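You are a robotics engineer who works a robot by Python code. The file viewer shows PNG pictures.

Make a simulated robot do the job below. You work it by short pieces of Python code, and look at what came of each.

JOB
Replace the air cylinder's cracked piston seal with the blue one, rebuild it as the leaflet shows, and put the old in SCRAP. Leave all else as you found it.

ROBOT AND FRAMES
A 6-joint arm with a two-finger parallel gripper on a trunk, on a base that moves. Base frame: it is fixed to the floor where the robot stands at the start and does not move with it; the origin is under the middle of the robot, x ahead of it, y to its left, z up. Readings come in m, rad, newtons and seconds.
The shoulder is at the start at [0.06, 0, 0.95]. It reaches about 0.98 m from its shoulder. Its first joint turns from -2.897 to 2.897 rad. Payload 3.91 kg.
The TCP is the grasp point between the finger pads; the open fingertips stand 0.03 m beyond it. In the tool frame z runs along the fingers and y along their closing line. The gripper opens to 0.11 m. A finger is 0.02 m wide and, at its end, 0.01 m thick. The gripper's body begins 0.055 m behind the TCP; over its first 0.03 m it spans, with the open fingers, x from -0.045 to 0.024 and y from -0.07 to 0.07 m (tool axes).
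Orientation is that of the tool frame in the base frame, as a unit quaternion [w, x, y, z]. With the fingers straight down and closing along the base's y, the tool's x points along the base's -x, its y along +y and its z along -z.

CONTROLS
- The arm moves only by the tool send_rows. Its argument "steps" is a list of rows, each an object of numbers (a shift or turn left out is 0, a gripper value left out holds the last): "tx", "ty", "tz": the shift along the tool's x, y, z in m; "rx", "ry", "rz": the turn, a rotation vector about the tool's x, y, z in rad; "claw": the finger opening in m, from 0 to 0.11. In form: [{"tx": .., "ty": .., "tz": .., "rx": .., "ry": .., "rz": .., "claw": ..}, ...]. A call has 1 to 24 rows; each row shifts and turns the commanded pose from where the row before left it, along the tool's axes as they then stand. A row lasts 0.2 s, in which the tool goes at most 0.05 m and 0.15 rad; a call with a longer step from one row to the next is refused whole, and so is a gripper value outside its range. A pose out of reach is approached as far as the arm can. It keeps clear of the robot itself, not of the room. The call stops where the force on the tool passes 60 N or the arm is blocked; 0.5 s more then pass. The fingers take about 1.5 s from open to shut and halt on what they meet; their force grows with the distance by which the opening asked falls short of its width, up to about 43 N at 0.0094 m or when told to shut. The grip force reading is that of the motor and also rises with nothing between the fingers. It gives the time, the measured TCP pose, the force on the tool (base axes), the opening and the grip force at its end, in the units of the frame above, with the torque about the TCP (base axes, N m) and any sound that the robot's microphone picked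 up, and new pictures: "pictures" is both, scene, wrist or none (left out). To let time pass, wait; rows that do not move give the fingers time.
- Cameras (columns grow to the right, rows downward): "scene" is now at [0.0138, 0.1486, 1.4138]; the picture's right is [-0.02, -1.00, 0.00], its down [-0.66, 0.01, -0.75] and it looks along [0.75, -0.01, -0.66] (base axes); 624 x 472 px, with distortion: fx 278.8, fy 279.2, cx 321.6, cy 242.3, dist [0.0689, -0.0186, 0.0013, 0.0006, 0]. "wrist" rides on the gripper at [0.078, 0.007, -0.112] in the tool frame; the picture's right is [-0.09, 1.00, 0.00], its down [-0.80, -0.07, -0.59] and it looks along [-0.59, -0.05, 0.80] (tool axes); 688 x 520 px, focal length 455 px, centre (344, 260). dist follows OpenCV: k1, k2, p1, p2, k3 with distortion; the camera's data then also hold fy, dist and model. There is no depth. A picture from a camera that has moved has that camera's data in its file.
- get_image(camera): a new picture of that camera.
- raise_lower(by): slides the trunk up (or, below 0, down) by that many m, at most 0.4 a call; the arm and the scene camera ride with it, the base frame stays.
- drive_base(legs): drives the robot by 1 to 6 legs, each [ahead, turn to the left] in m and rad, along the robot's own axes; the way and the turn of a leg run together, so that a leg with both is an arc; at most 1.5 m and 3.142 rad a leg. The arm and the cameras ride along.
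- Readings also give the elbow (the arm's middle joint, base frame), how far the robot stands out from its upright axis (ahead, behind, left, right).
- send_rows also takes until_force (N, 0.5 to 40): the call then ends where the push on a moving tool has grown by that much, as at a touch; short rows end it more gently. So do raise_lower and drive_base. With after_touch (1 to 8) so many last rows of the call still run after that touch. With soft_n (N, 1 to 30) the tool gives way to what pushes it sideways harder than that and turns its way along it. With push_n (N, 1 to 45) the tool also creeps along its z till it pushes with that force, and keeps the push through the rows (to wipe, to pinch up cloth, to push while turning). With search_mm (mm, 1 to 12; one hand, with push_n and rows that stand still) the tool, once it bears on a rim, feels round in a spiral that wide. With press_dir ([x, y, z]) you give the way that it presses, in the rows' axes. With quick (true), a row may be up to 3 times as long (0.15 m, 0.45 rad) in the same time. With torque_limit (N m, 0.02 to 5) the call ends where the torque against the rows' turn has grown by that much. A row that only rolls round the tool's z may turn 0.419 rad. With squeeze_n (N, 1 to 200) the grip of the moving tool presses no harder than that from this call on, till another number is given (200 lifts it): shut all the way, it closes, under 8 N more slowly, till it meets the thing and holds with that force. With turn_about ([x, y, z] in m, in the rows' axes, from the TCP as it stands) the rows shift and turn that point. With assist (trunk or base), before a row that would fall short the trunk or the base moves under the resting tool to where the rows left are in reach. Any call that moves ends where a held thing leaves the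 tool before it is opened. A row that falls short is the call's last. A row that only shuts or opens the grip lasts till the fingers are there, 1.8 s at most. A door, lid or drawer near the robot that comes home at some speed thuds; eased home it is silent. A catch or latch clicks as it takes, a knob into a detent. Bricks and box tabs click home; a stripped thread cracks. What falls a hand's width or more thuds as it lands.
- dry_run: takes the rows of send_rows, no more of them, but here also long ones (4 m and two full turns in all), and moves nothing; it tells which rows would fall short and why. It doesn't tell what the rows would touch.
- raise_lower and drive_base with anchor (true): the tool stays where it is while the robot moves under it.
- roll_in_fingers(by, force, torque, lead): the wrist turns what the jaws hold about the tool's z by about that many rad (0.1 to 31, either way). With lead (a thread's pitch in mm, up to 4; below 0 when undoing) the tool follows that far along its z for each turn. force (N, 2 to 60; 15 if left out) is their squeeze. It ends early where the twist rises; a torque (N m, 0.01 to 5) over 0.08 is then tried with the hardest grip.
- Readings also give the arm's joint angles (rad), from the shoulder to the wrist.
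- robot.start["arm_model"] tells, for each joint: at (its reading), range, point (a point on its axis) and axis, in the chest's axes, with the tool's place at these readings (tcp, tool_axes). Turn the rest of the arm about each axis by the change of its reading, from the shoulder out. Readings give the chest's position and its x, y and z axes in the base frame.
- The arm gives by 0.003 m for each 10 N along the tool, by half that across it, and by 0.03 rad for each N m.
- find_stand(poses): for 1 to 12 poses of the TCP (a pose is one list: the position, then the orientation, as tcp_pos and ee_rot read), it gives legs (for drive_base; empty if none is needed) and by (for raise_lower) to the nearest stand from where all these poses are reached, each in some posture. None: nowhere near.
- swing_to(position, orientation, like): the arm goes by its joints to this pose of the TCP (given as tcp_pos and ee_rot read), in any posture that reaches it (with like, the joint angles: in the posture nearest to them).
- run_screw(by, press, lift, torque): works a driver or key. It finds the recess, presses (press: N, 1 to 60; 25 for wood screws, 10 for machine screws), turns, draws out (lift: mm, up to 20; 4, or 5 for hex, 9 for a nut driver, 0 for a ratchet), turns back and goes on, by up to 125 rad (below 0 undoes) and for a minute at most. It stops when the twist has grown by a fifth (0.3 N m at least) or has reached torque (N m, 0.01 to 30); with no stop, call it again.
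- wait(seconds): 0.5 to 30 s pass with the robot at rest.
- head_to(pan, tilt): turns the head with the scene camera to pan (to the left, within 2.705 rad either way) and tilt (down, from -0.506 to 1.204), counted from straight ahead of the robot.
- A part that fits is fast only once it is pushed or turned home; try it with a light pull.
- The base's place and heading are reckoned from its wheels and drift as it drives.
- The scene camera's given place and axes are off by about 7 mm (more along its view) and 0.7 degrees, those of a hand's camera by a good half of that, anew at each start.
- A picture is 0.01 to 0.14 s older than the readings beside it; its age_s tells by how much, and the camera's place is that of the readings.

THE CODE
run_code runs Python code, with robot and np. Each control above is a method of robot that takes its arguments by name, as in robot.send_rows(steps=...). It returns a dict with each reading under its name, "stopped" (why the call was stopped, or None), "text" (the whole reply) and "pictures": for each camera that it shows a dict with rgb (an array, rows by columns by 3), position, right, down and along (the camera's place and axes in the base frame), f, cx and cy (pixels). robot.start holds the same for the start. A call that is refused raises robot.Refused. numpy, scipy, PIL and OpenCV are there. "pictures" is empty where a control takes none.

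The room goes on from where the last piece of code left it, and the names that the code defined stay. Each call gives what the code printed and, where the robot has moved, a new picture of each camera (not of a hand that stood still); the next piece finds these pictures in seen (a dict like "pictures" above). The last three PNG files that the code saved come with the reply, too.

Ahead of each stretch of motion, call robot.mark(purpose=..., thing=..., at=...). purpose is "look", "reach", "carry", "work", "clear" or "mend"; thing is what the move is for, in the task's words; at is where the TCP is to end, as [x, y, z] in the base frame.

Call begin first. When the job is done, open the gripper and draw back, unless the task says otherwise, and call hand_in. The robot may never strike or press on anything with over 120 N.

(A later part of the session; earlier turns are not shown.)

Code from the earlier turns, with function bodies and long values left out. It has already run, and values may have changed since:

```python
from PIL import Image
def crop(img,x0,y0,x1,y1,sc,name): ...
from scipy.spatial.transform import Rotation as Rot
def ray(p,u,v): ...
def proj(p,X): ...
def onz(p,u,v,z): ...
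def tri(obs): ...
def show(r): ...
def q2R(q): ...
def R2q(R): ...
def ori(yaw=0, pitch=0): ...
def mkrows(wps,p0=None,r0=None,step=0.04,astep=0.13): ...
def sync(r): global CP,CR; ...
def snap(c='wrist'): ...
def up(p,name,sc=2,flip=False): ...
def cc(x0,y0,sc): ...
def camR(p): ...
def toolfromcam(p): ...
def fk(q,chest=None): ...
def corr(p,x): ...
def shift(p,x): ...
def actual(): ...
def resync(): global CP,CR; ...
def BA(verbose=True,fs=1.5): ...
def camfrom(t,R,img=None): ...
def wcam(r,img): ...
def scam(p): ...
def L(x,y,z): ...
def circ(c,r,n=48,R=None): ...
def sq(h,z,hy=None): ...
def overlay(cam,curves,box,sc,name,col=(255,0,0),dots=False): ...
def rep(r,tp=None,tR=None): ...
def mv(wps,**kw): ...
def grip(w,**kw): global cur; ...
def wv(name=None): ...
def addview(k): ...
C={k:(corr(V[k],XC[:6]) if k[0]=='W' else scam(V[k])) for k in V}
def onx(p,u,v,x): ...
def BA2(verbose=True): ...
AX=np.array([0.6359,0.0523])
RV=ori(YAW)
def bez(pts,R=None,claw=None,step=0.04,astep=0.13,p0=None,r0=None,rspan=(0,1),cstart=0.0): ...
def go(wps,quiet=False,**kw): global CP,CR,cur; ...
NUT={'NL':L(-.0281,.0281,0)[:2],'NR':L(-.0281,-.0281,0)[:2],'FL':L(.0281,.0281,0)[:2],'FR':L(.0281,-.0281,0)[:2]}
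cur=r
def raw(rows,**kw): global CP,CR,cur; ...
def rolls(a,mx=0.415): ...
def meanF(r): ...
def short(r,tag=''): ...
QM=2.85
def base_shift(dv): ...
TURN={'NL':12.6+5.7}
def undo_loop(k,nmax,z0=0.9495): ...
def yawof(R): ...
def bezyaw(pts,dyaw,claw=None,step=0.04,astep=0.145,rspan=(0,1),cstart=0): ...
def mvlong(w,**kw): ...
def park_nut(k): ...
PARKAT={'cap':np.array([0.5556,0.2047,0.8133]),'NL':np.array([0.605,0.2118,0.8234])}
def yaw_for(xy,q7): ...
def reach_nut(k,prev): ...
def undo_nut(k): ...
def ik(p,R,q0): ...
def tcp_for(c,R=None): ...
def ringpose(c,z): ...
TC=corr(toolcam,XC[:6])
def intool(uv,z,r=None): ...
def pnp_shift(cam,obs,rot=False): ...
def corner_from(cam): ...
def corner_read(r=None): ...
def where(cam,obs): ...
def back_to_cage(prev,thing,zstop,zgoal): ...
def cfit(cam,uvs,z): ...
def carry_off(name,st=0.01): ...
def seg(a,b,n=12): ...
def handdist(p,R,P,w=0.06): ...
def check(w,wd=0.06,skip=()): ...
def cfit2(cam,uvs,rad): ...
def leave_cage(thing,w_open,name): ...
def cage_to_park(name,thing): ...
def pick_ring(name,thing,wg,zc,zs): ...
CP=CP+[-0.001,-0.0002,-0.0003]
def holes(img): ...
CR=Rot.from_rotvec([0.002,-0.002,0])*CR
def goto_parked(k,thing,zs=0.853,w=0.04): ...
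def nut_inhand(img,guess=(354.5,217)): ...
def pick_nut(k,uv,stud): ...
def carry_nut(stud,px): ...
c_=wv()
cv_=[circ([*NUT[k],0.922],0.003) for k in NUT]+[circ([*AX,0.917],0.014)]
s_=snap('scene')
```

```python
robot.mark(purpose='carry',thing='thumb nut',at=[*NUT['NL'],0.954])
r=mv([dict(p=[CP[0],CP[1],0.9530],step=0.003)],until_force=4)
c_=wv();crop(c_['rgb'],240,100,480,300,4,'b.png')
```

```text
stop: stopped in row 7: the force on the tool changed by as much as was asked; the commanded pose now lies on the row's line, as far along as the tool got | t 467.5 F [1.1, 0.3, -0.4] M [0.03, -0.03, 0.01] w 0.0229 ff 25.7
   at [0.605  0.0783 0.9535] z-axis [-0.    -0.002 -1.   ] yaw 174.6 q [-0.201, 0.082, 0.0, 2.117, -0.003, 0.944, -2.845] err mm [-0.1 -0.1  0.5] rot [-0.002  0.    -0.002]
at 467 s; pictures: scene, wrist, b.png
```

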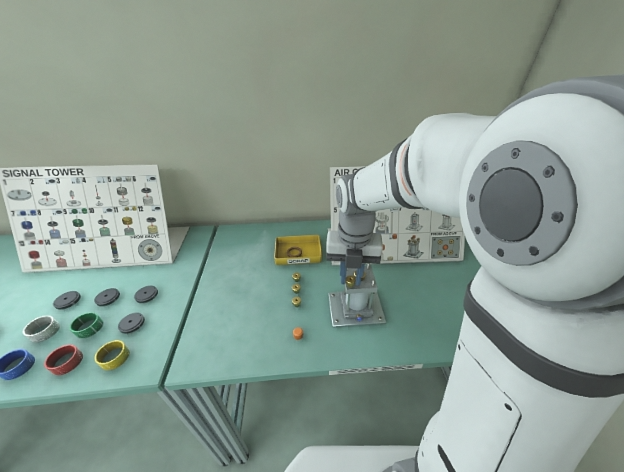

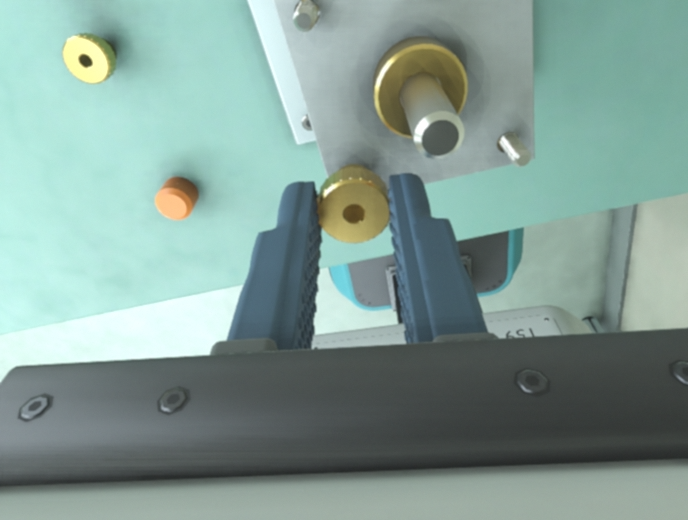

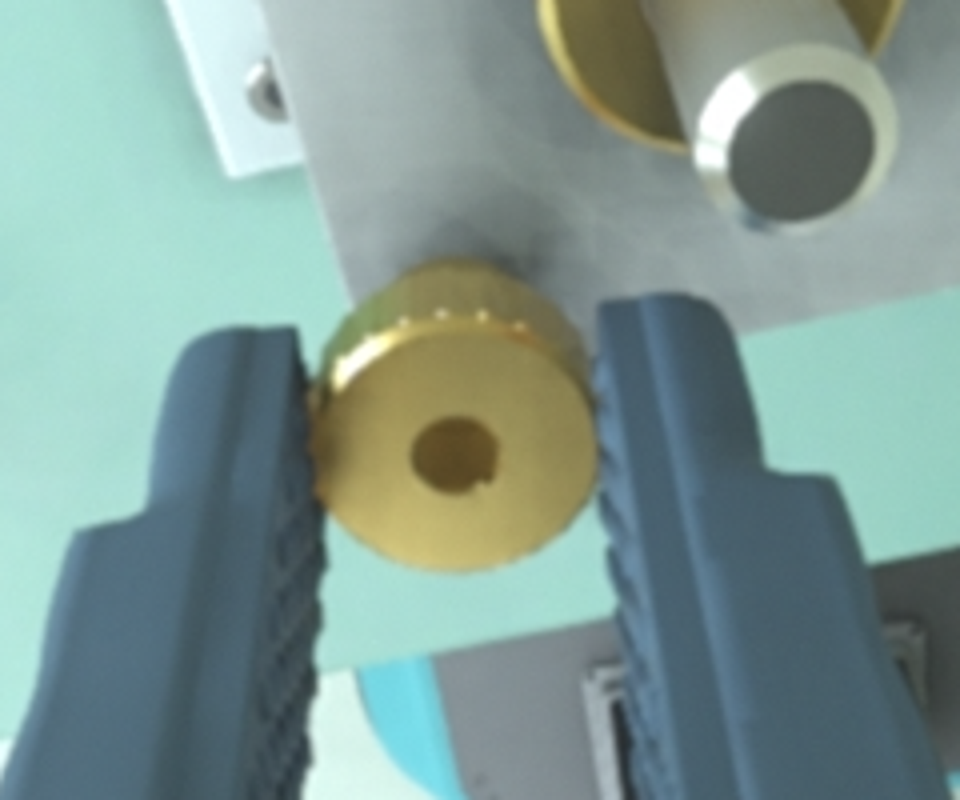

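```python
robot.mark(purpose='work',thing='thumb nut',at=[*NUT['NL'],0.9495])
r=raw([base_shift([0.0006,0,-0.0015]),dict(),dict()]);short(r,'press')
r=raw(rolls(2*QM)+[dict(),dict()],torque_limit=0.35);short(r,'turn');print(CP)
c_=wv();crop(c_['rgb'],240,100,480,300,4,'b.png')
```

```text
press t 468.1 p [0.605, 0.0783, 0.9534] F [ 0.24 -0.44  2.53] M [0.03, 0.02, -0.01] w 0.0229 ff 25.7 q7 -2.845  
turn t 471.5 p [0.6056, 0.0769, 0.9526] F [-0.55 -2.76  0.62] M [-0.01, 0.08, 0.03] w 0.0229 ff 26.2 q7 2.862  
[0.6057 0.0784 0.952 ]
at 471 s; pictures: scene, wrist, b.png
```

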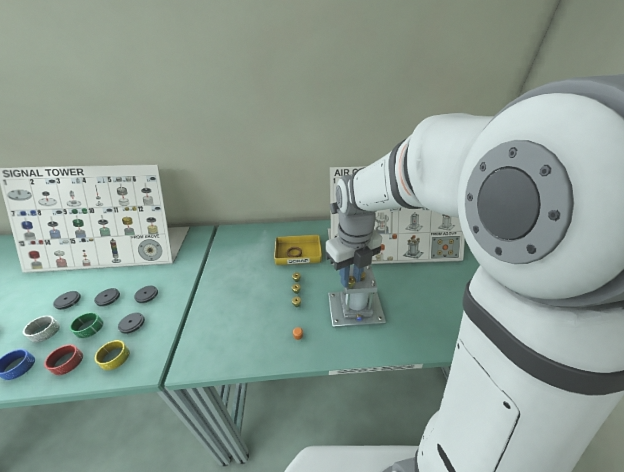

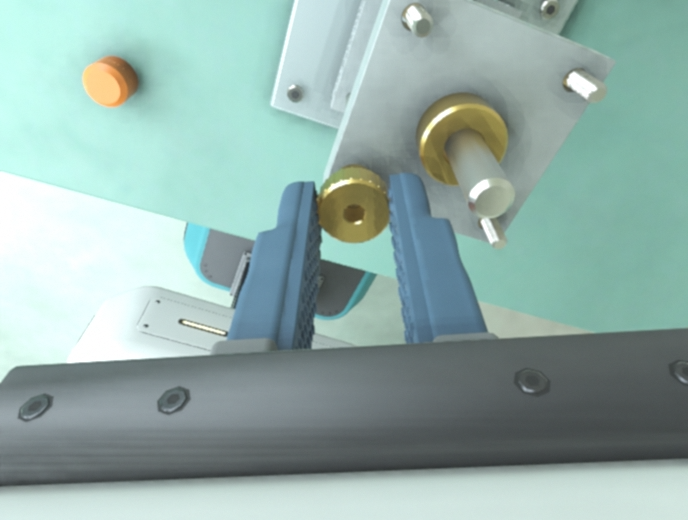

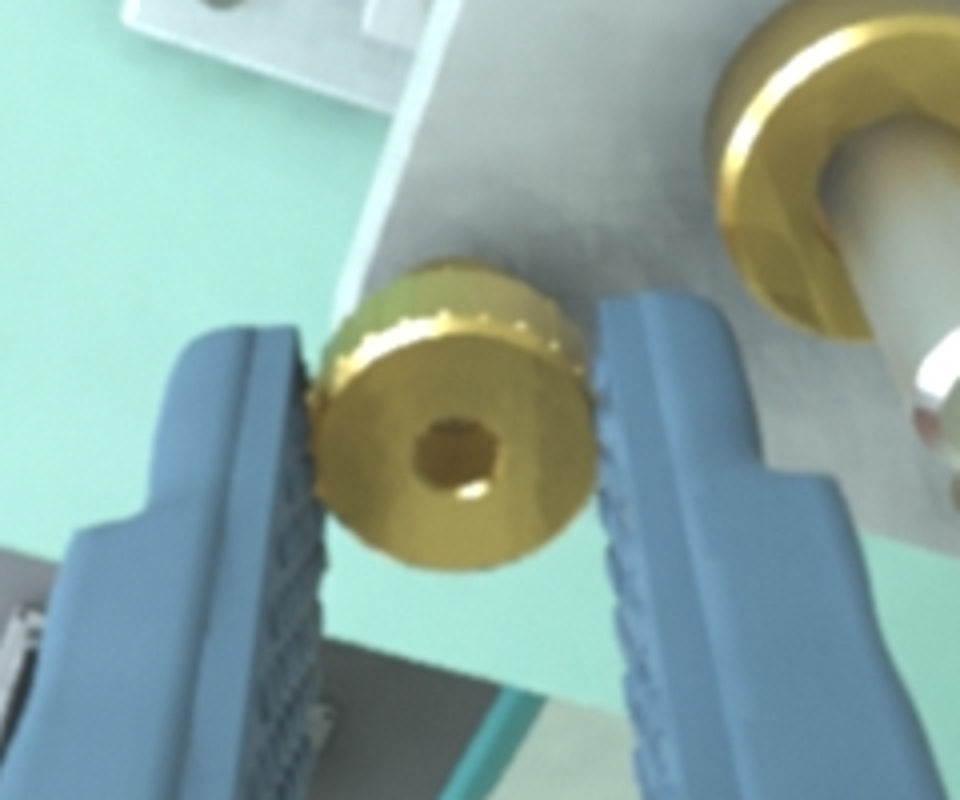

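```python
STUD={'NL':np.array([0.6063,0.0784])}
def regrip(k,z=0.9497,w=0.017,back=2*QM):
    row=base_shift([STUD[k][0]-CP[0],STUD[k][1]-CP[1],z-CP[2]]);row['claw']=0.031
    r=raw([dict(claw=0.031),row]+rolls(-back)+[dict(claw=w)]);short(r,'grip');return r
def turn(k,ang,tl=0.3,mx=0.415):
    global CR
    y0=cur['joint angles'][6];R_=CR
    r=raw(rolls(ang,mx),torque_limit=tl)
    if r['stopped']:
        CR=R_*Rot.from_rotvec([0,0,r['joint angles'][6]-y0])
    TURN[k]+=r['joint angles'][6]-y0
    short(r,'turn %.2f'%(TURN[k]/2/np.pi));return r
TURN['NL']=2*QM
for i in range(3):
    r=regrip('NL')
    if r['stopped']: break
    r=turn('NL',2*QM)
    if r['stopped']: break
c_=wv();crop(c_['rgb'],240,100,480,300,4,'b.png')
```

```text
grip t 476.2 p [0.6083, 0.0785, 0.9495] F [-0.3  2.   0.4] M [0.04, -0.04, -0.04] w 0.0229 ff 26.4 q7 -2.854  
turn 1.82 t 480.1 p [0.6064, 0.0779, 0.9494] F [-0.6 -0.3 -6. ] M [-0.01, -0.03, -0.06] w 0.0229 ff 25.4 q7 2.85  
grip t 485.4 p [0.6073, 0.0783, 0.9525] F [ 0.1 -2.   0.8] M [-0.06, -0.02, -0.01] w 0.023 ff 26.1 q7 -2.845  
turn 2.72 t 488.6 p [0.6064, 0.0784, 0.9516] F [-2.   0.2  1. ] M [0.02, 0.01, -0.04] w 0.0229 ff 26.4 q7 2.843  
grip t 493.8 p [0.6061, 0.0789, 0.9526] F [-0.3 -2.8  2.9] M [0.0, 0.01, -0.03] w 0.023 ff 26.0 q7 -2.85  
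turn 3.63 t 497.1 p [0.6065, 0.078, 0.9516] F [ 0.1 -0.3  0.4] M [0.02, -0.01, 0.03] w 0.023 ff 26.4 q7 2.85
at 497 s; pictures: scene, wrist, b.png
```

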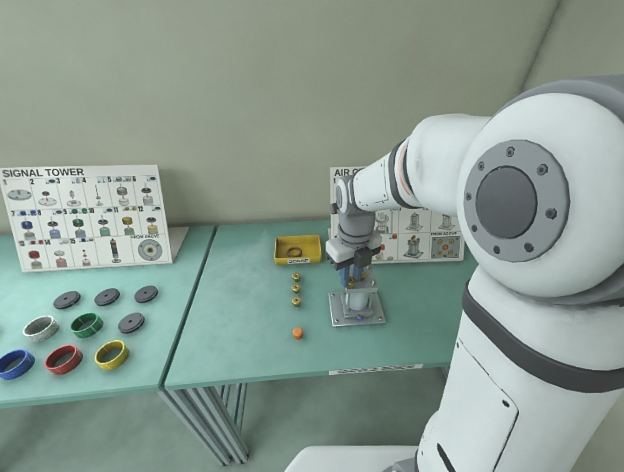

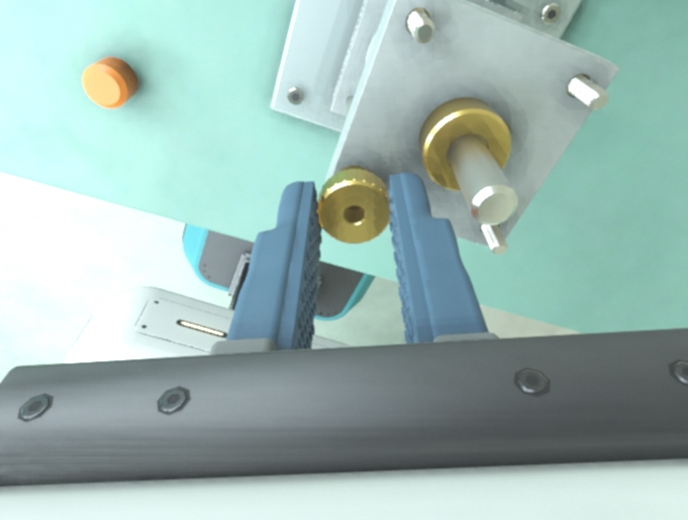

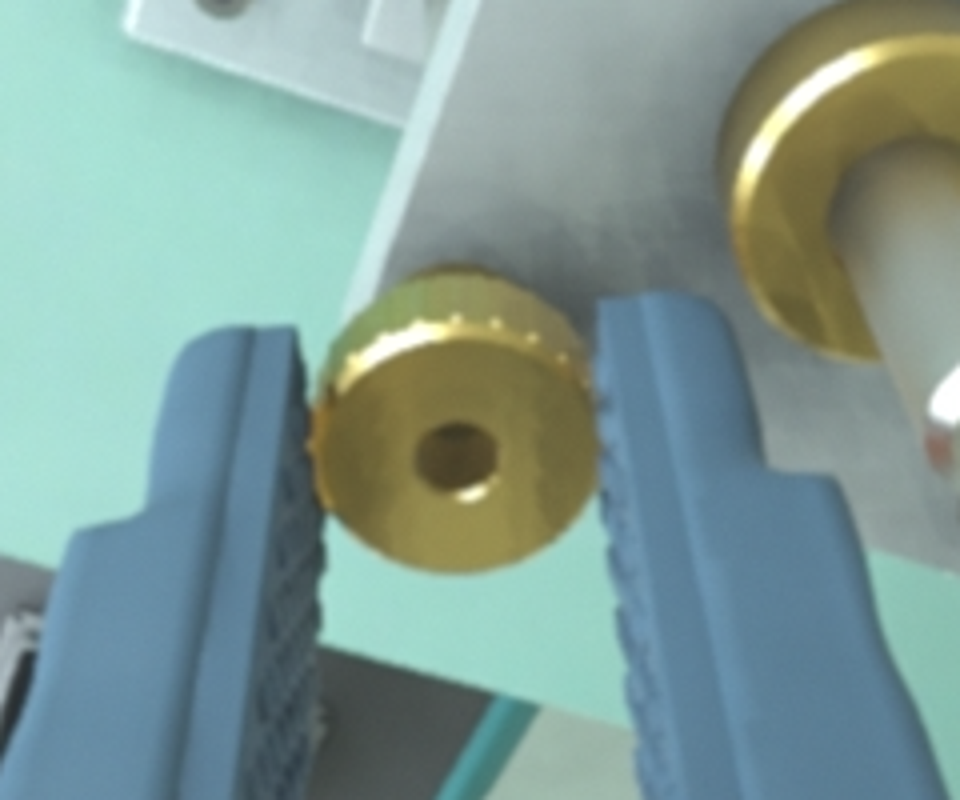

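```python
CP[2]=0.9517
r=regrip('NL',w=0.012)
r=turn('NL',4.8,tl=0.4,mx=0.2)
print(r['text'])
c_=wv();crop(c_['rgb'],240,100,480,300,4,'b.png')
```

```text
grip t 501.4 p [0.6062, 0.0769, 0.9484] F [-0.2 -3.1  0.1] M [-0.01, 0.02, 0.04] w 0.0229 ff 43.2 q7 -2.85  
turn 4.39 t 507.8 p [0.6059, 0.0775, 0.9481] F [-0.3 -1.2  0.1] M [-0.02, -0.02, 0.28] w 0.0225 ff 43.7 q7 1.948  
time: 507.8
tcp_pos: [0.6059, 0.0775, 0.9481]
ee_rot: [0.002, 0.765, 0.644, -0.001]
ft_force: [-0.3, -1.2, 0.1]
moment: [-0.02, -0.02, 0.28]
width: 0.0225
finger_force: 43.7
joint angles: [-0.202, 0.091, 0.0, 2.122, -0.005, 0.927, 1.948]
elbow: [0.294, 0.0139, 1.3434]
joints allow a turn about the tool's z of: [1.047, -4.887]
trunk travel left (down, up): [-0.375, 0.235]
robot x, y, heading: [0.1612, -0.0024, 0.002]
stands out: [0.504, 0.26, 0.263, 0.263]
chest position: [0.162, 0.0006, 0.9495]
chest axes: [[1.0, 0.001, 0.0], [-0.001, 1.0, 0.0001], [0.0, -0.0001, 1.0]]
head pan, tilt: [-0.016, 0.721]
at 508 s; pictures: scene, wrist, b.png
```

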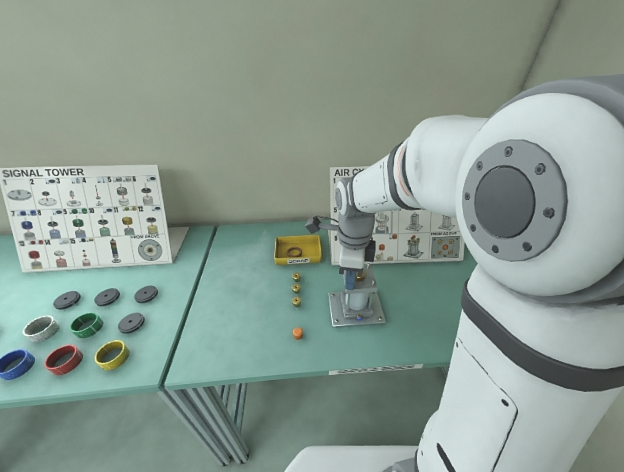

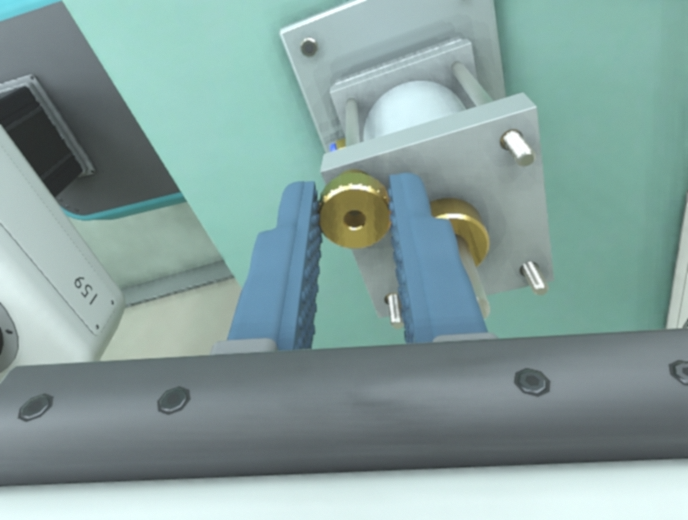

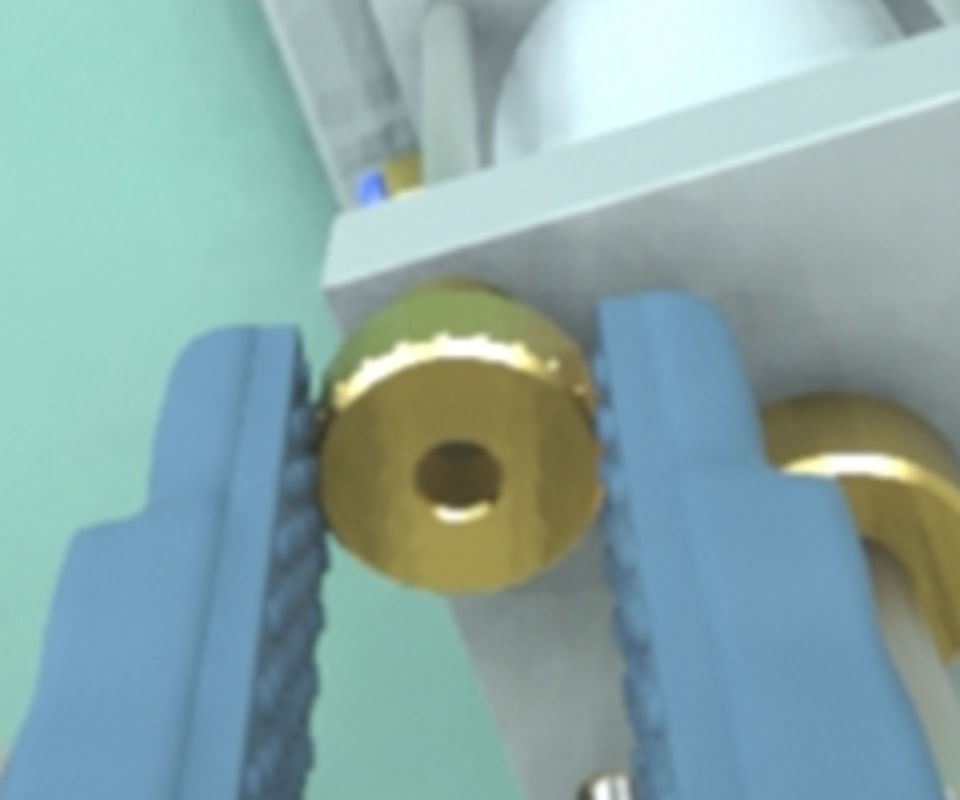

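```python
imgs=[c_['rgb']]
for i in range(2):
    r=turn('NL',0.2,tl=0.25,mx=0.07)
    imgs.append(wv()['rgb'])
    if r['stopped']: break
Image.fromarray(np.hstack([np.array(Image.fromarray(im[160:260,305:405]).resize((500,500),Image.BICUBIC)) for im in imgs])).save('b.png')
```

```text
turn 4.42 t 509.2 p [0.6062, 0.0778, 0.9481] F [0.1 2.7 0.3] M [-0.01, -0.02, 0.21] w 0.0226 ff 43.3 q7 2.145  
turn 4.45 t 510.4 p [0.606, 0.077, 0.9482] F [-1.1  0.1 -0.5] M [-0.02, -0.02, 0.15] w 0.0227 ff 43.0 q7 2.346
at 510 s; pictures: scene, wrist, b.png
```

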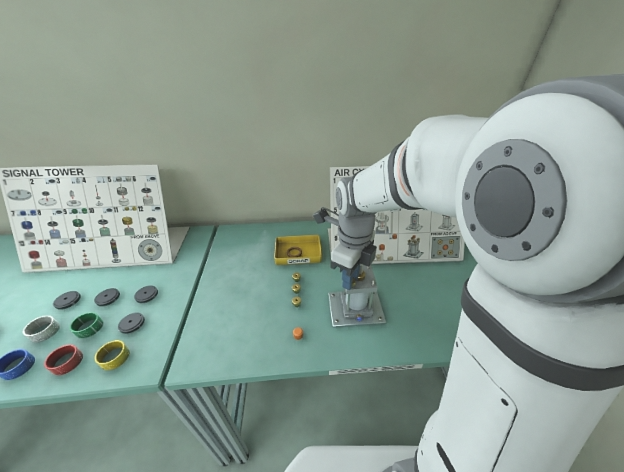

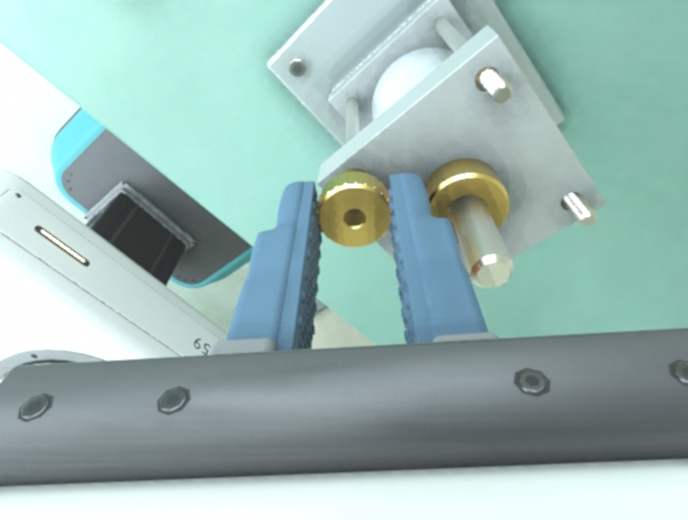

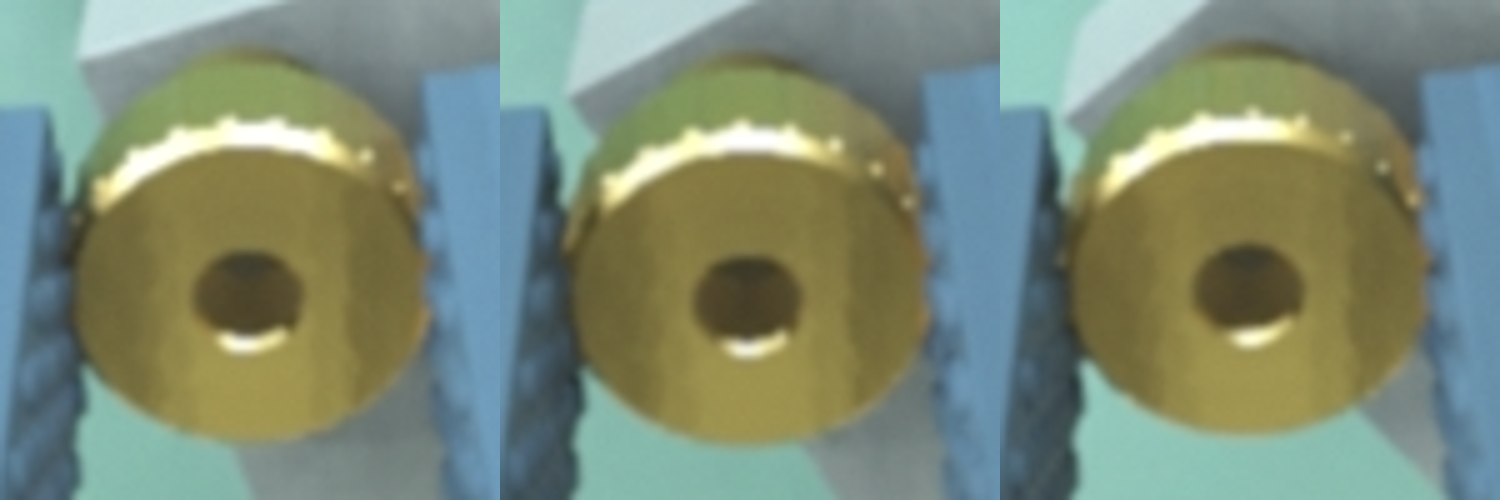

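```python
robot.mark(purpose='clear',thing='thumb nut',at=[*NUT['NL'],0.992])
r=raw([dict(claw=0.032)]);short(r,'open')
CP[2]=r['tcp_pos'][2];CR=ori(yawof(q2R(r['ee_rot'])))
r=goto_parked('FR','thumb nut')
c_=wv('pFR');
overlay(c_,[circ([*PARKAT[k][:2],0.8015],0.0115) for k in ('FR','FL','NR')],(240,60,480,330),4,'b.png')
```

```text
open t 510.9 p [0.6067, 0.0791, 0.9511] F [-1.61  1.48 -0.92] M [0.12, 0.09, 0.0] w 0.0311 ff 0.0 q7 2.354  
stop: None | t 516.4 F [-0.3, 0.8, 0.8] M [0.01, 0.0, -0.02] w 0.0398 ff 0.1
   at [0.738  0.2182 0.8512] z-axis [-0.002 -0.002 -1.   ] yaw 4.1 q [-0.401, 0.586, 0.0, 1.676, -0.002, 0.883, 0.328] err mm [-0.7 -1.8 -1.8] rot [-0.002  0.002  0.002]
at 516 s; pictures: scene, wrist, b.png
```

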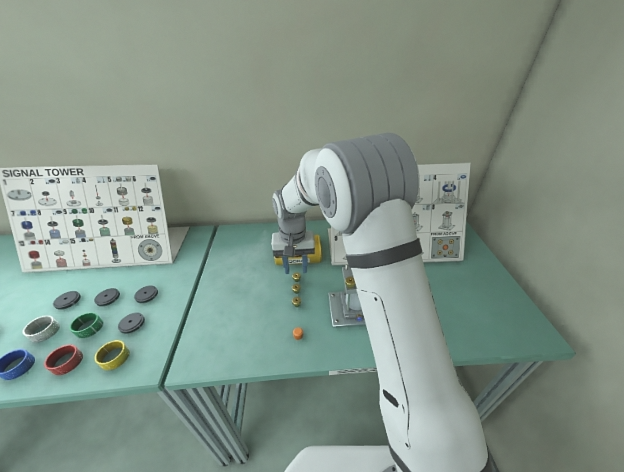

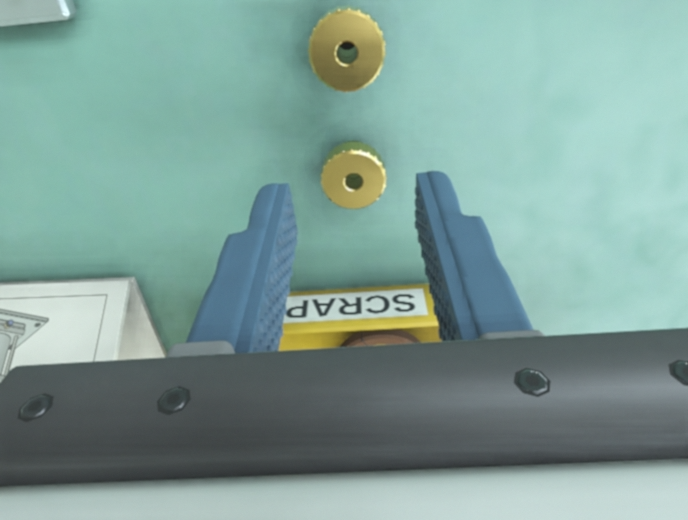

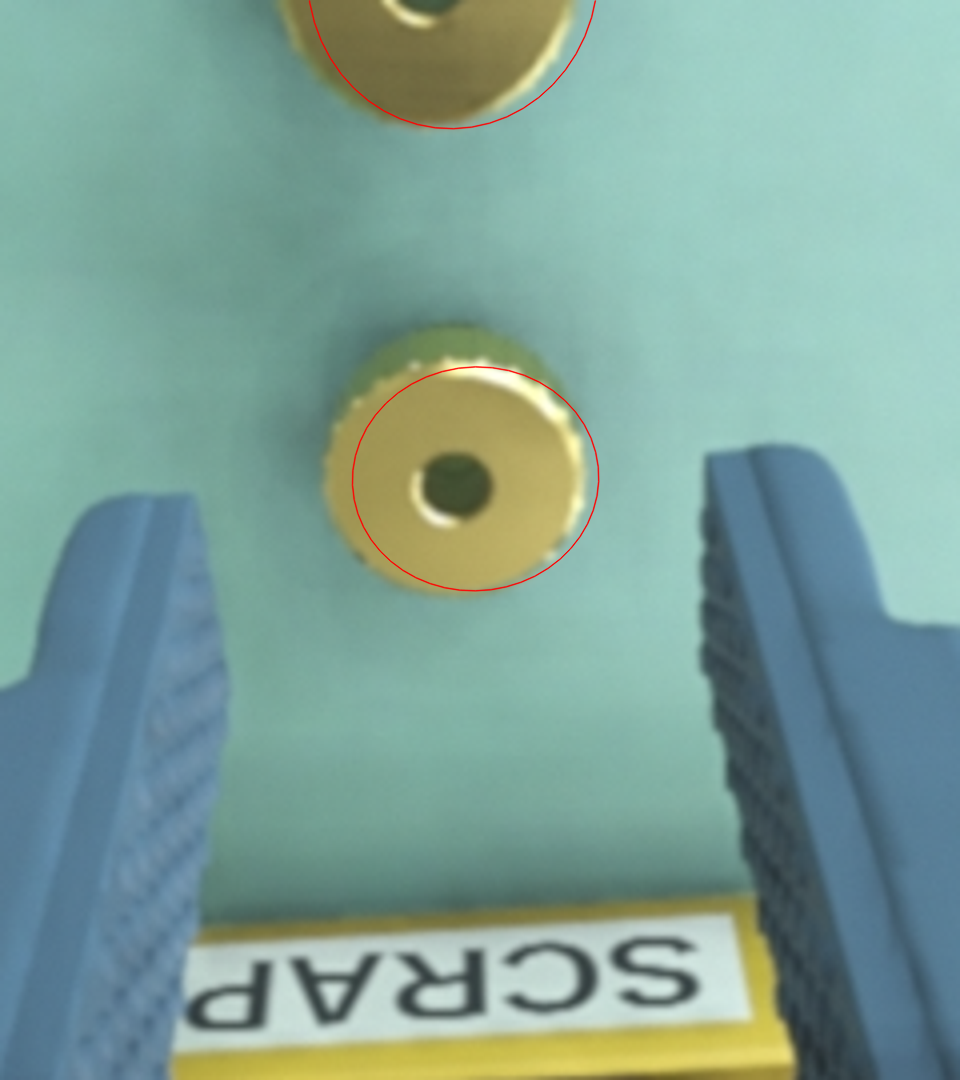

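```python
def take_nut(uv,trust=0.7):
    global CP
    P=onz(wcam(cur,None),*uv,0.8015);print('nut at',P)
    CP=CP+trust*(np.array(cur['tcp_pos'])-CP)
    r=mv([dict(p=[P[0],P[1],0.833],R=RV,step=0.01,claw=0.034),dict(p=[P[0],P[1],0.8228],step=0.005)])
    r=grip(0.017)
    c_=wv();px=nut_inhand(c_['rgb']);print('in hand px',px);crop(c_['rgb'],290,150,420,270,6,'b.png')
    return px
px=take_nut((353.4,181.3))
```

```text
nut at [0.7389 0.218  0.8015]
stop: None | t 517.7 F [-0.2, 0.1, -0.5] M [0.0, 0.0, 0.01] w 0.0339 ff 0.0
   at [0.738  0.2203 0.8197] z-axis [-0.002 -0.002 -1.   ] yaw 4.1 q [-0.4, 0.632, 0.0, 1.689, -0.002, 0.826, 0.328] err mm [-0.9  2.3 -3.1] rot [-0.002  0.002  0.002]
stop: None | t 518.2 F [-0.2, 0.3, 0.1] M [-0.02, 0.0, 0.0] w 0.0229 ff 26.5
   at [0.7381 0.2203 0.8195] z-axis [-0.002 -0.004 -1.   ] yaw 4.1 q [-0.4, 0.632, 0.0, 1.688, -0.002, 0.826, 0.328] err mm [-0.8  2.3 -3.3] rot [-0.004  0.002  0.002]
   > mean force: [-0.17, 0.14, 0.12]
in hand px [355.0903 220.1146]
at 518 s; pictures: scene, wrist, b.png
```

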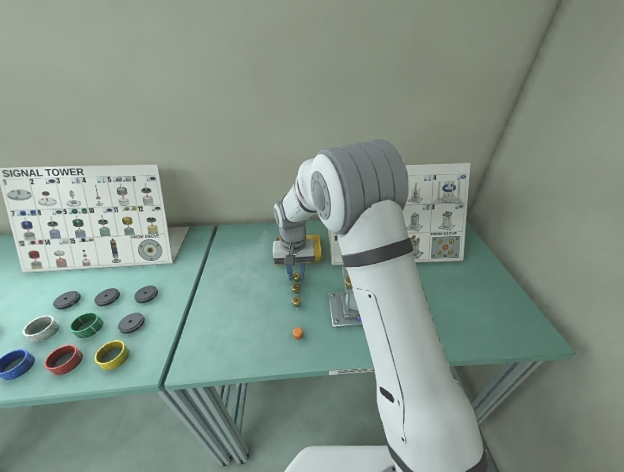

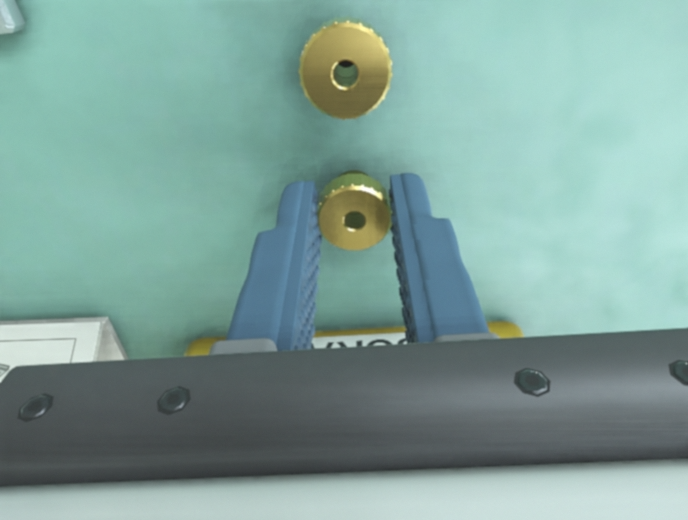

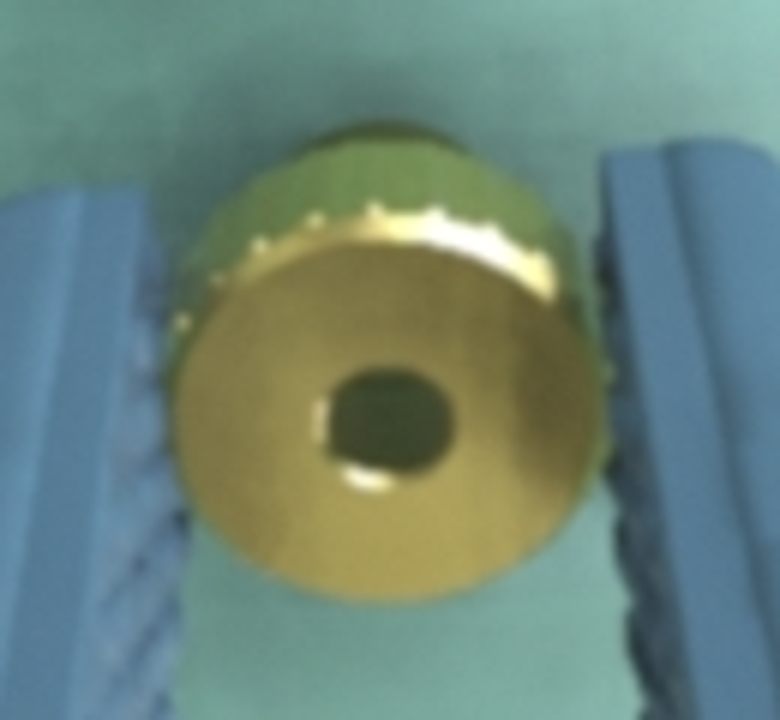

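```python
def inhand_xy(px,depth):
    P=onz(wcam(cur,None),px[0],px[1],cur['tcp_pos'][2]-depth)
    return q2R(cur['ee_rot']).inv().apply(P-np.array(cur['tcp_pos']))
depth=cur['tcp_pos'][2]-0.8015
off=inhand_xy(px,depth);print(depth,off, 'ref',inhand_xy((354.8,217),0.0213))
CP=CP+0.8*(np.array(cur['tcp_pos'])-CP)
def carry2(stud,off,depth):
    nx,ny=NUT[stud];x,y=CP[:2]
    robot.mark(purpose='carry',thing='thumb nut',at=[nx,ny,0.9322+depth])
    yw=yaw_for([nx,ny],-QM)
    tx,ty,_=np.array([nx,ny,0])-ori(yw).apply([off[0],0,0])
    zh=0.952+depth
    w=bezyaw([[x,y,0.98],[x,y,1.07],[tx,ty,1.08],[tx,ty,zh+0.008]],yw-yawof(CR),rspan=(0.03,1))
    w+=[dict(p=[tx,ty,zh],n=1)]
    return mvlong(w)
o=off-inhand_xy((354.8,217),0.0213);print('offset',o)
r=carry2('FR',o,depth)
c_=wv('cFR')
cv_=[circ([*NUT[k],0.905],0.0033) for k in NUT]+[circ([*AX,0.917],0.014)]+[circ([*NUT['NL'],0.9275],0.0115)]
overlay(c_,cv_,(120,0,620,360),2.4,'b.png')
```

```text
0.018000000000000016 [0.0015 0.0002 0.018 ] ref [0.0006 0.     0.0213]
offset [ 0.0008  0.0001 -0.0033]
stop: None | t 523.1 F [0.3, 0.8, 0.0] M [0.04, 0.02, 0.0] w 0.0229 ff 26.6
   at [0.6664 0.0234 0.9717] z-axis [-0.    -0.002 -1.   ] yaw 166.9 q [-0.056, 0.183, 0.0, 1.936, -0.002, 1.025, -2.855] err mm [ 1.3 -3.   1.7] rot [-0.002  0.     0.005]
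at 523 s; pictures: scene, wrist, b.png
```

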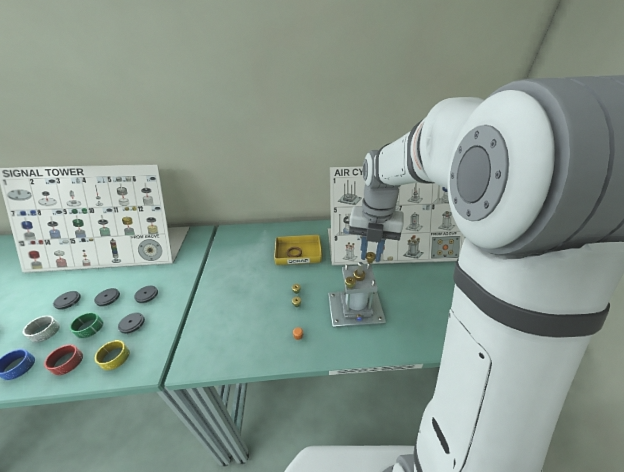

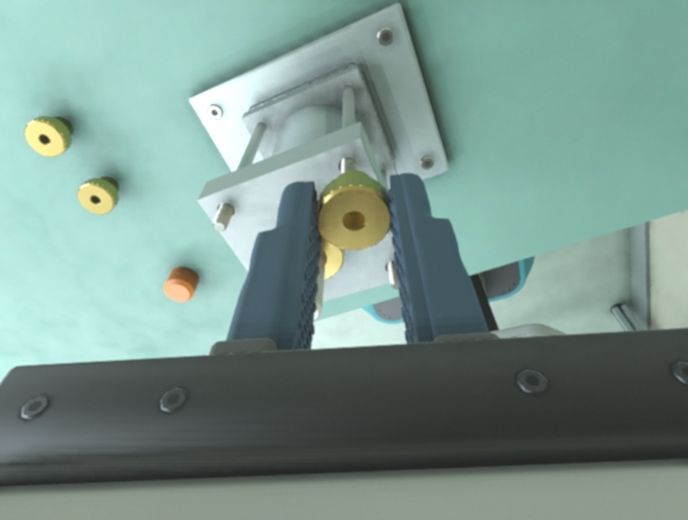

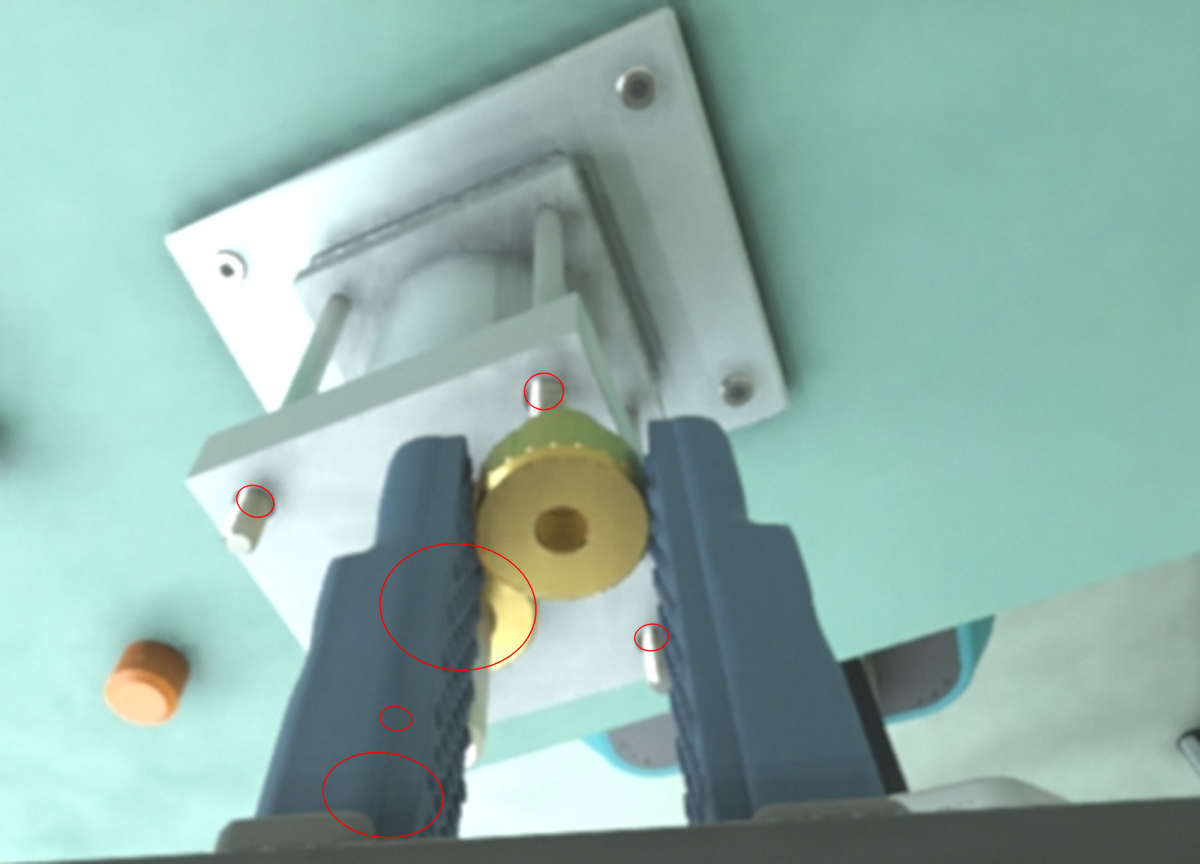

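```python
def lower_nut(stud,o,depth):
    global CP
    tgt=np.array([*NUT[stud],0])+[0.0002,0,0]-CR.apply([o[0],0,0])
    for zz,tr in ((0.9485+depth,0.7),(0.9462+depth,0.6)):
        e_=np.array(cur['tcp_pos'])[:2]-tgt[:2]
        if zz<0.948+depth and np.linalg.norm(e_)<0.0011: break
        CP=CP+tr*(np.array(cur['tcp_pos'])-CP)
        r=mv([dict(p=[tgt[0],tgt[1],zz],n=2)])
    e_=np.array(cur['tcp_pos'])[:2]-tgt[:2];print('lateral err',e_)
    if np.linalg.norm(e_)>0.0013: return None
    r=mv([dict(p=[CP[0],CP[1],0.9295+depth],step=0.003)],until_force=4)
    print('nut top at',r['tcp_pos'][2]-depth)
    return r
r=lower_nut('FR',o,depth)
c_=wv();crop(c_['rgb'],240,100,480,300,4,'b.png')
```

```text
stop: None | t 523.9 F [-1.2, 0.0, -0.8] M [-0.02, 0.02, 0.0] w 0.0229 ff 26.0
   at [0.6658 0.0269 0.9667] z-axis [-0.    -0.002 -1.   ] yaw 166.9 q [-0.061, 0.188, 0.0, 1.941, -0.002, 1.012, -2.848] err mm [0.5 0.5 0.2] rot [-0.002  0.     0.005]
lateral err [0.0005 0.0005]
stop: stopped in row 4: the force on the tool changed by as much as was asked; the commanded pose now lies on the row's line, as far along as the tool got | t 525.2 F [-0.1, -0.9, -0.2] M [0.01, 0.03, 0.03] w 0.0229 ff 26.9
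   at [0.6656 0.0273 0.9606] z-axis [-0.002 -0.002 -1.   ] yaw 166.9 q [-0.059, 0.197, 0.0, 1.95, -0.003, 0.998, -2.848] err mm [ 0.3  0.9 13.1] rot [-0.002  0.002  0.005]
nut top at 0.9426
at 525 s; pictures: scene, wrist, b.png
```

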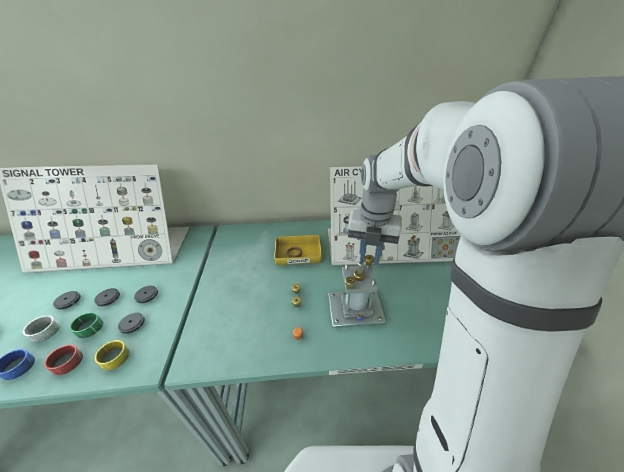

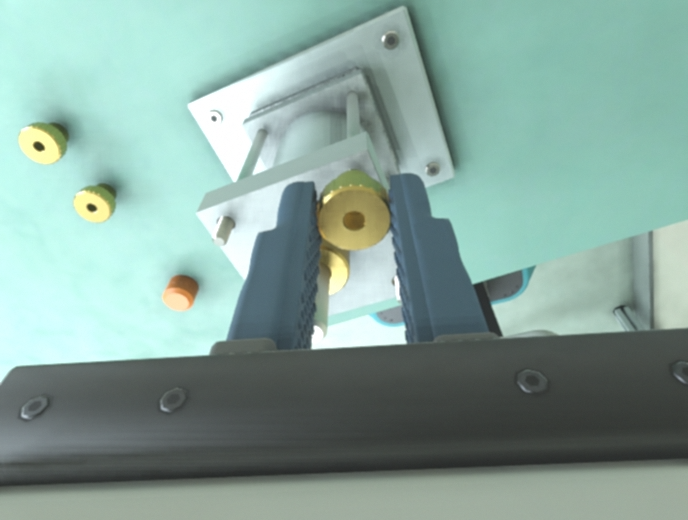

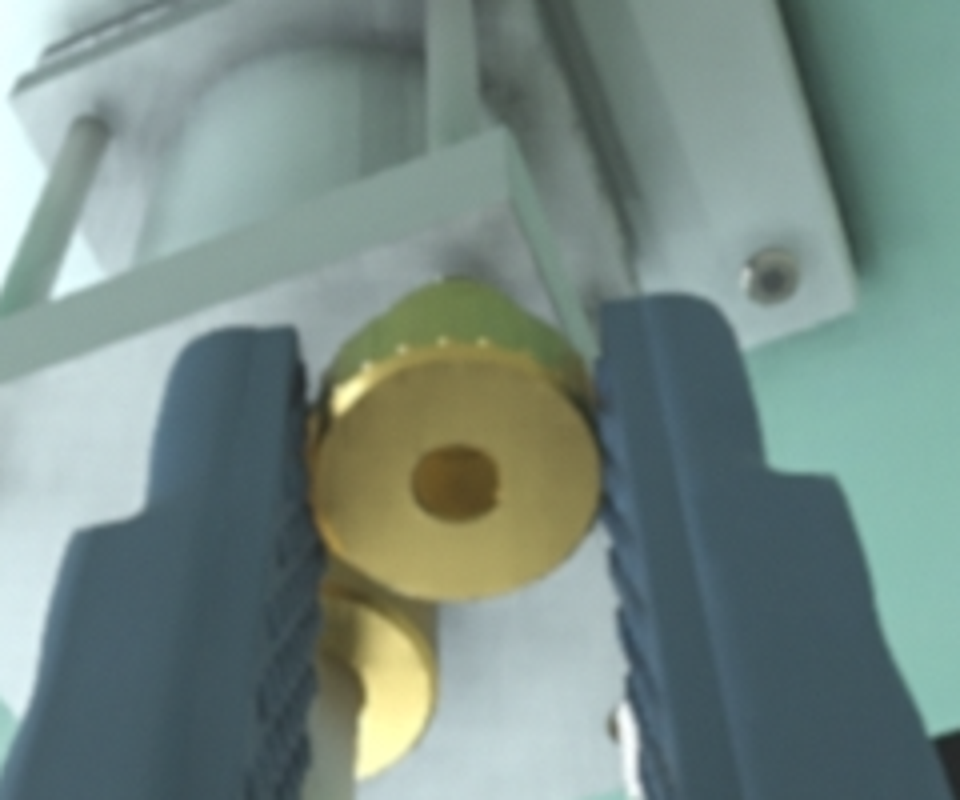

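```python
print(CP)
r=mv([dict(p=[CP[0],CP[1]-0.0008,CP[2]-0.001],n=1),dict(p=[CP[0],CP[1]-0.0008,0.9295+depth],step=0.002)],until_force=5)
print('nut top at',r['tcp_pos'][2]-depth)
c_=wv();crop(c_['rgb'],240,100,480,300,4,'b.png')
```

```text
[0.6653 0.0264 0.9606]
stop: stopped in row 8: the force on the tool changed by as much as was asked; the commanded pose now lies on the row's line, as far along as the tool got | t 527.6 F [-0.8, 0.2, 0.8] M [0.01, 0.01, 0.02] w 0.0229 ff 26.9
   at [0.6672 0.0267 0.9494] z-axis [-0.    -0.004 -1.   ] yaw 166.9 q [-0.059, 0.208, 0.0, 1.963, -0.003, 0.972, -2.85] err mm [1.9 1.1 1.9] rot [-0.004  0.     0.005]
nut top at 0.9314
at 528 s; pictures: scene, wrist, b.png
```

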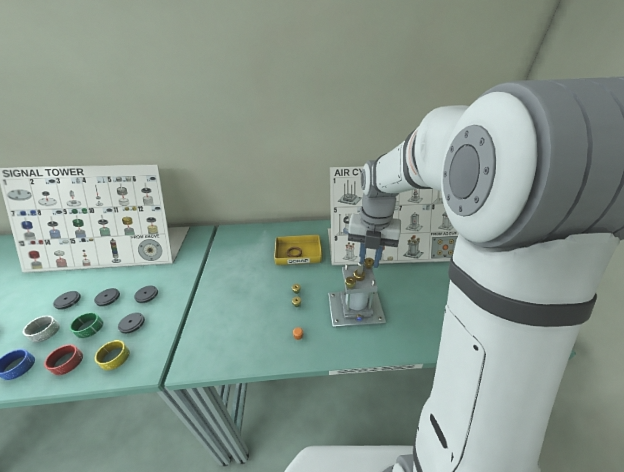

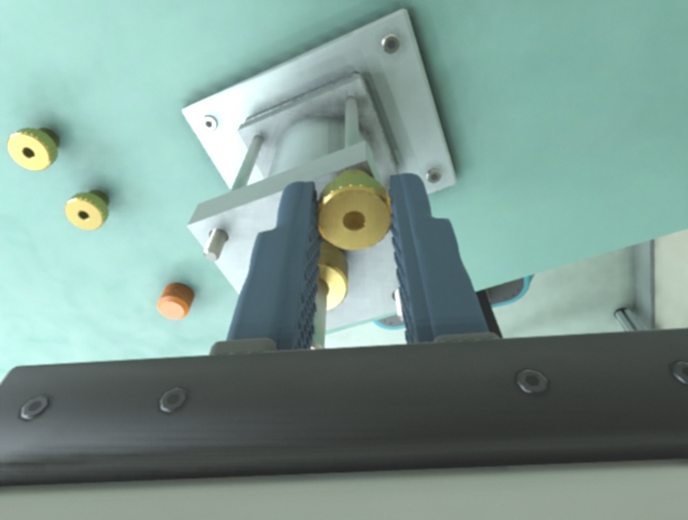

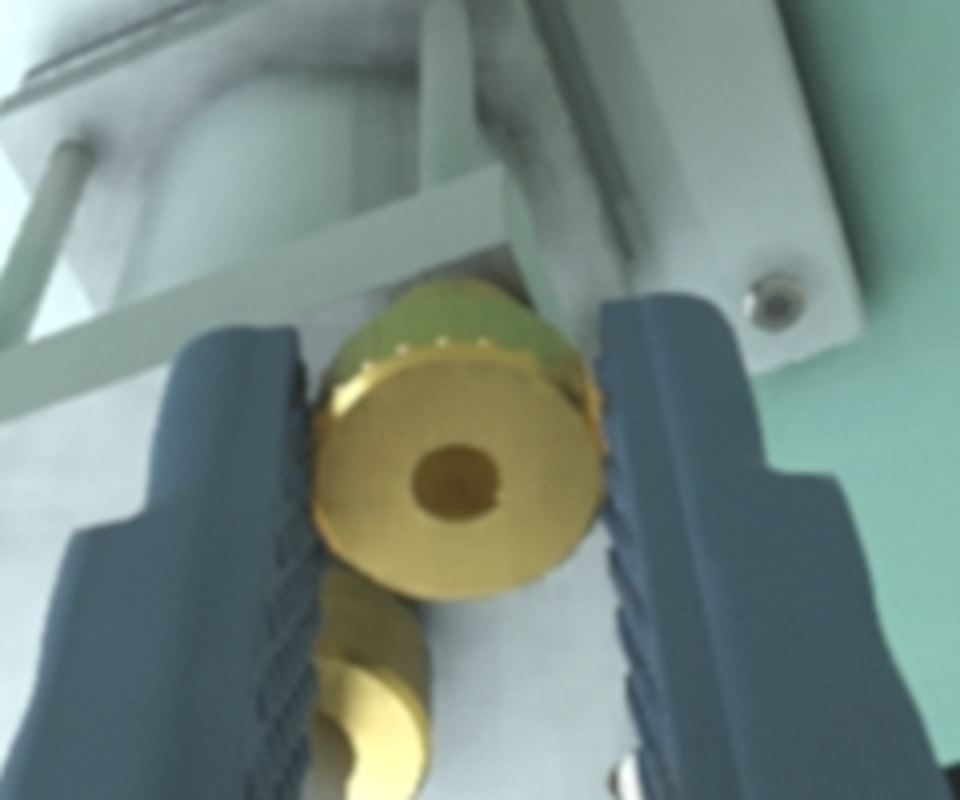

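```python
def run_down(k,z=0.9500):
    robot.mark(purpose='work',thing='thumb nut',at=[*NUT[k],0.9495])
    TURN[k]=0;z0=cur['tcp_pos'][2]
    r=raw([base_shift([0.0003,0,-0.0013])])
    r=turn(k,2*QM)
    print('sank',z0-r['tcp_pos'][2])
    if r['stopped']: return r
    for i in range(3):
        STUD[k]=STUD[k]+np.clip(np.array(cur['ft_force'][:2])*0.00015*0.4,-0.0004,0.0004)*(i>0)
        r=regrip(k,z=z)
        if r['stopped']: break
        r=turn(k,2*QM)
        if r['stopped']: break
    return r
STUD['FR']=np.array([0.6660,0.0256])
r=run_down('FR')
c_=wv();crop(c_['rgb'],240,100,480,300,4,'b.png')
```

```text
turn 0.91 t 531.2 p [0.6667, 0.026, 0.9494] F [-0.4 -3.7  0.2] M [-0.01, -0.02, 0.07] w 0.0229 ff 26.6 q7 2.852  
sank 0.0
grip t 535.7 p [0.6683, 0.0271, 0.9519] F [-0.9 -3.3  0.2] M [-0.05, 0.03, 0.05] w 0.0229 ff 25.5 q7 -2.847  
turn 1.81 t 539.0 p [0.6683, 0.0264, 0.9517] F [-2.8 -3.2  0. ] M [0.05, 0.12, 0.06] w 0.0229 ff 26.2 q7 2.847  
grip t 543.7 p [0.6683, 0.0262, 0.9519] F [-0.8 -2.9  0.3] M [-0.01, 0.01, 0.01] w 0.023 ff 25.9 q7 -2.85  
turn 2.72 t 546.9 p [0.6673, 0.0257, 0.9498] F [-2.1 -3.2  0.8] M [0.04, 0.12, 0.09] w 0.0227 ff 26.2 q7 2.847  
grip t 552.3 p [0.6677, 0.0266, 0.9494] F [-1.3 -1.6 -0.7] M [-0.03, -0.01, 0.04] w 0.0227 ff 26.0 q7 -2.848  
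turn 3.63 t 556.3 p [0.6675, 0.0269, 0.9513] F [-0.6 -2.1 -0.9] M [0.01, 0.04, 0.05] w 0.0229 ff 25.7 q7 2.848
at 556 s; pictures: scene, wrist, b.png
```

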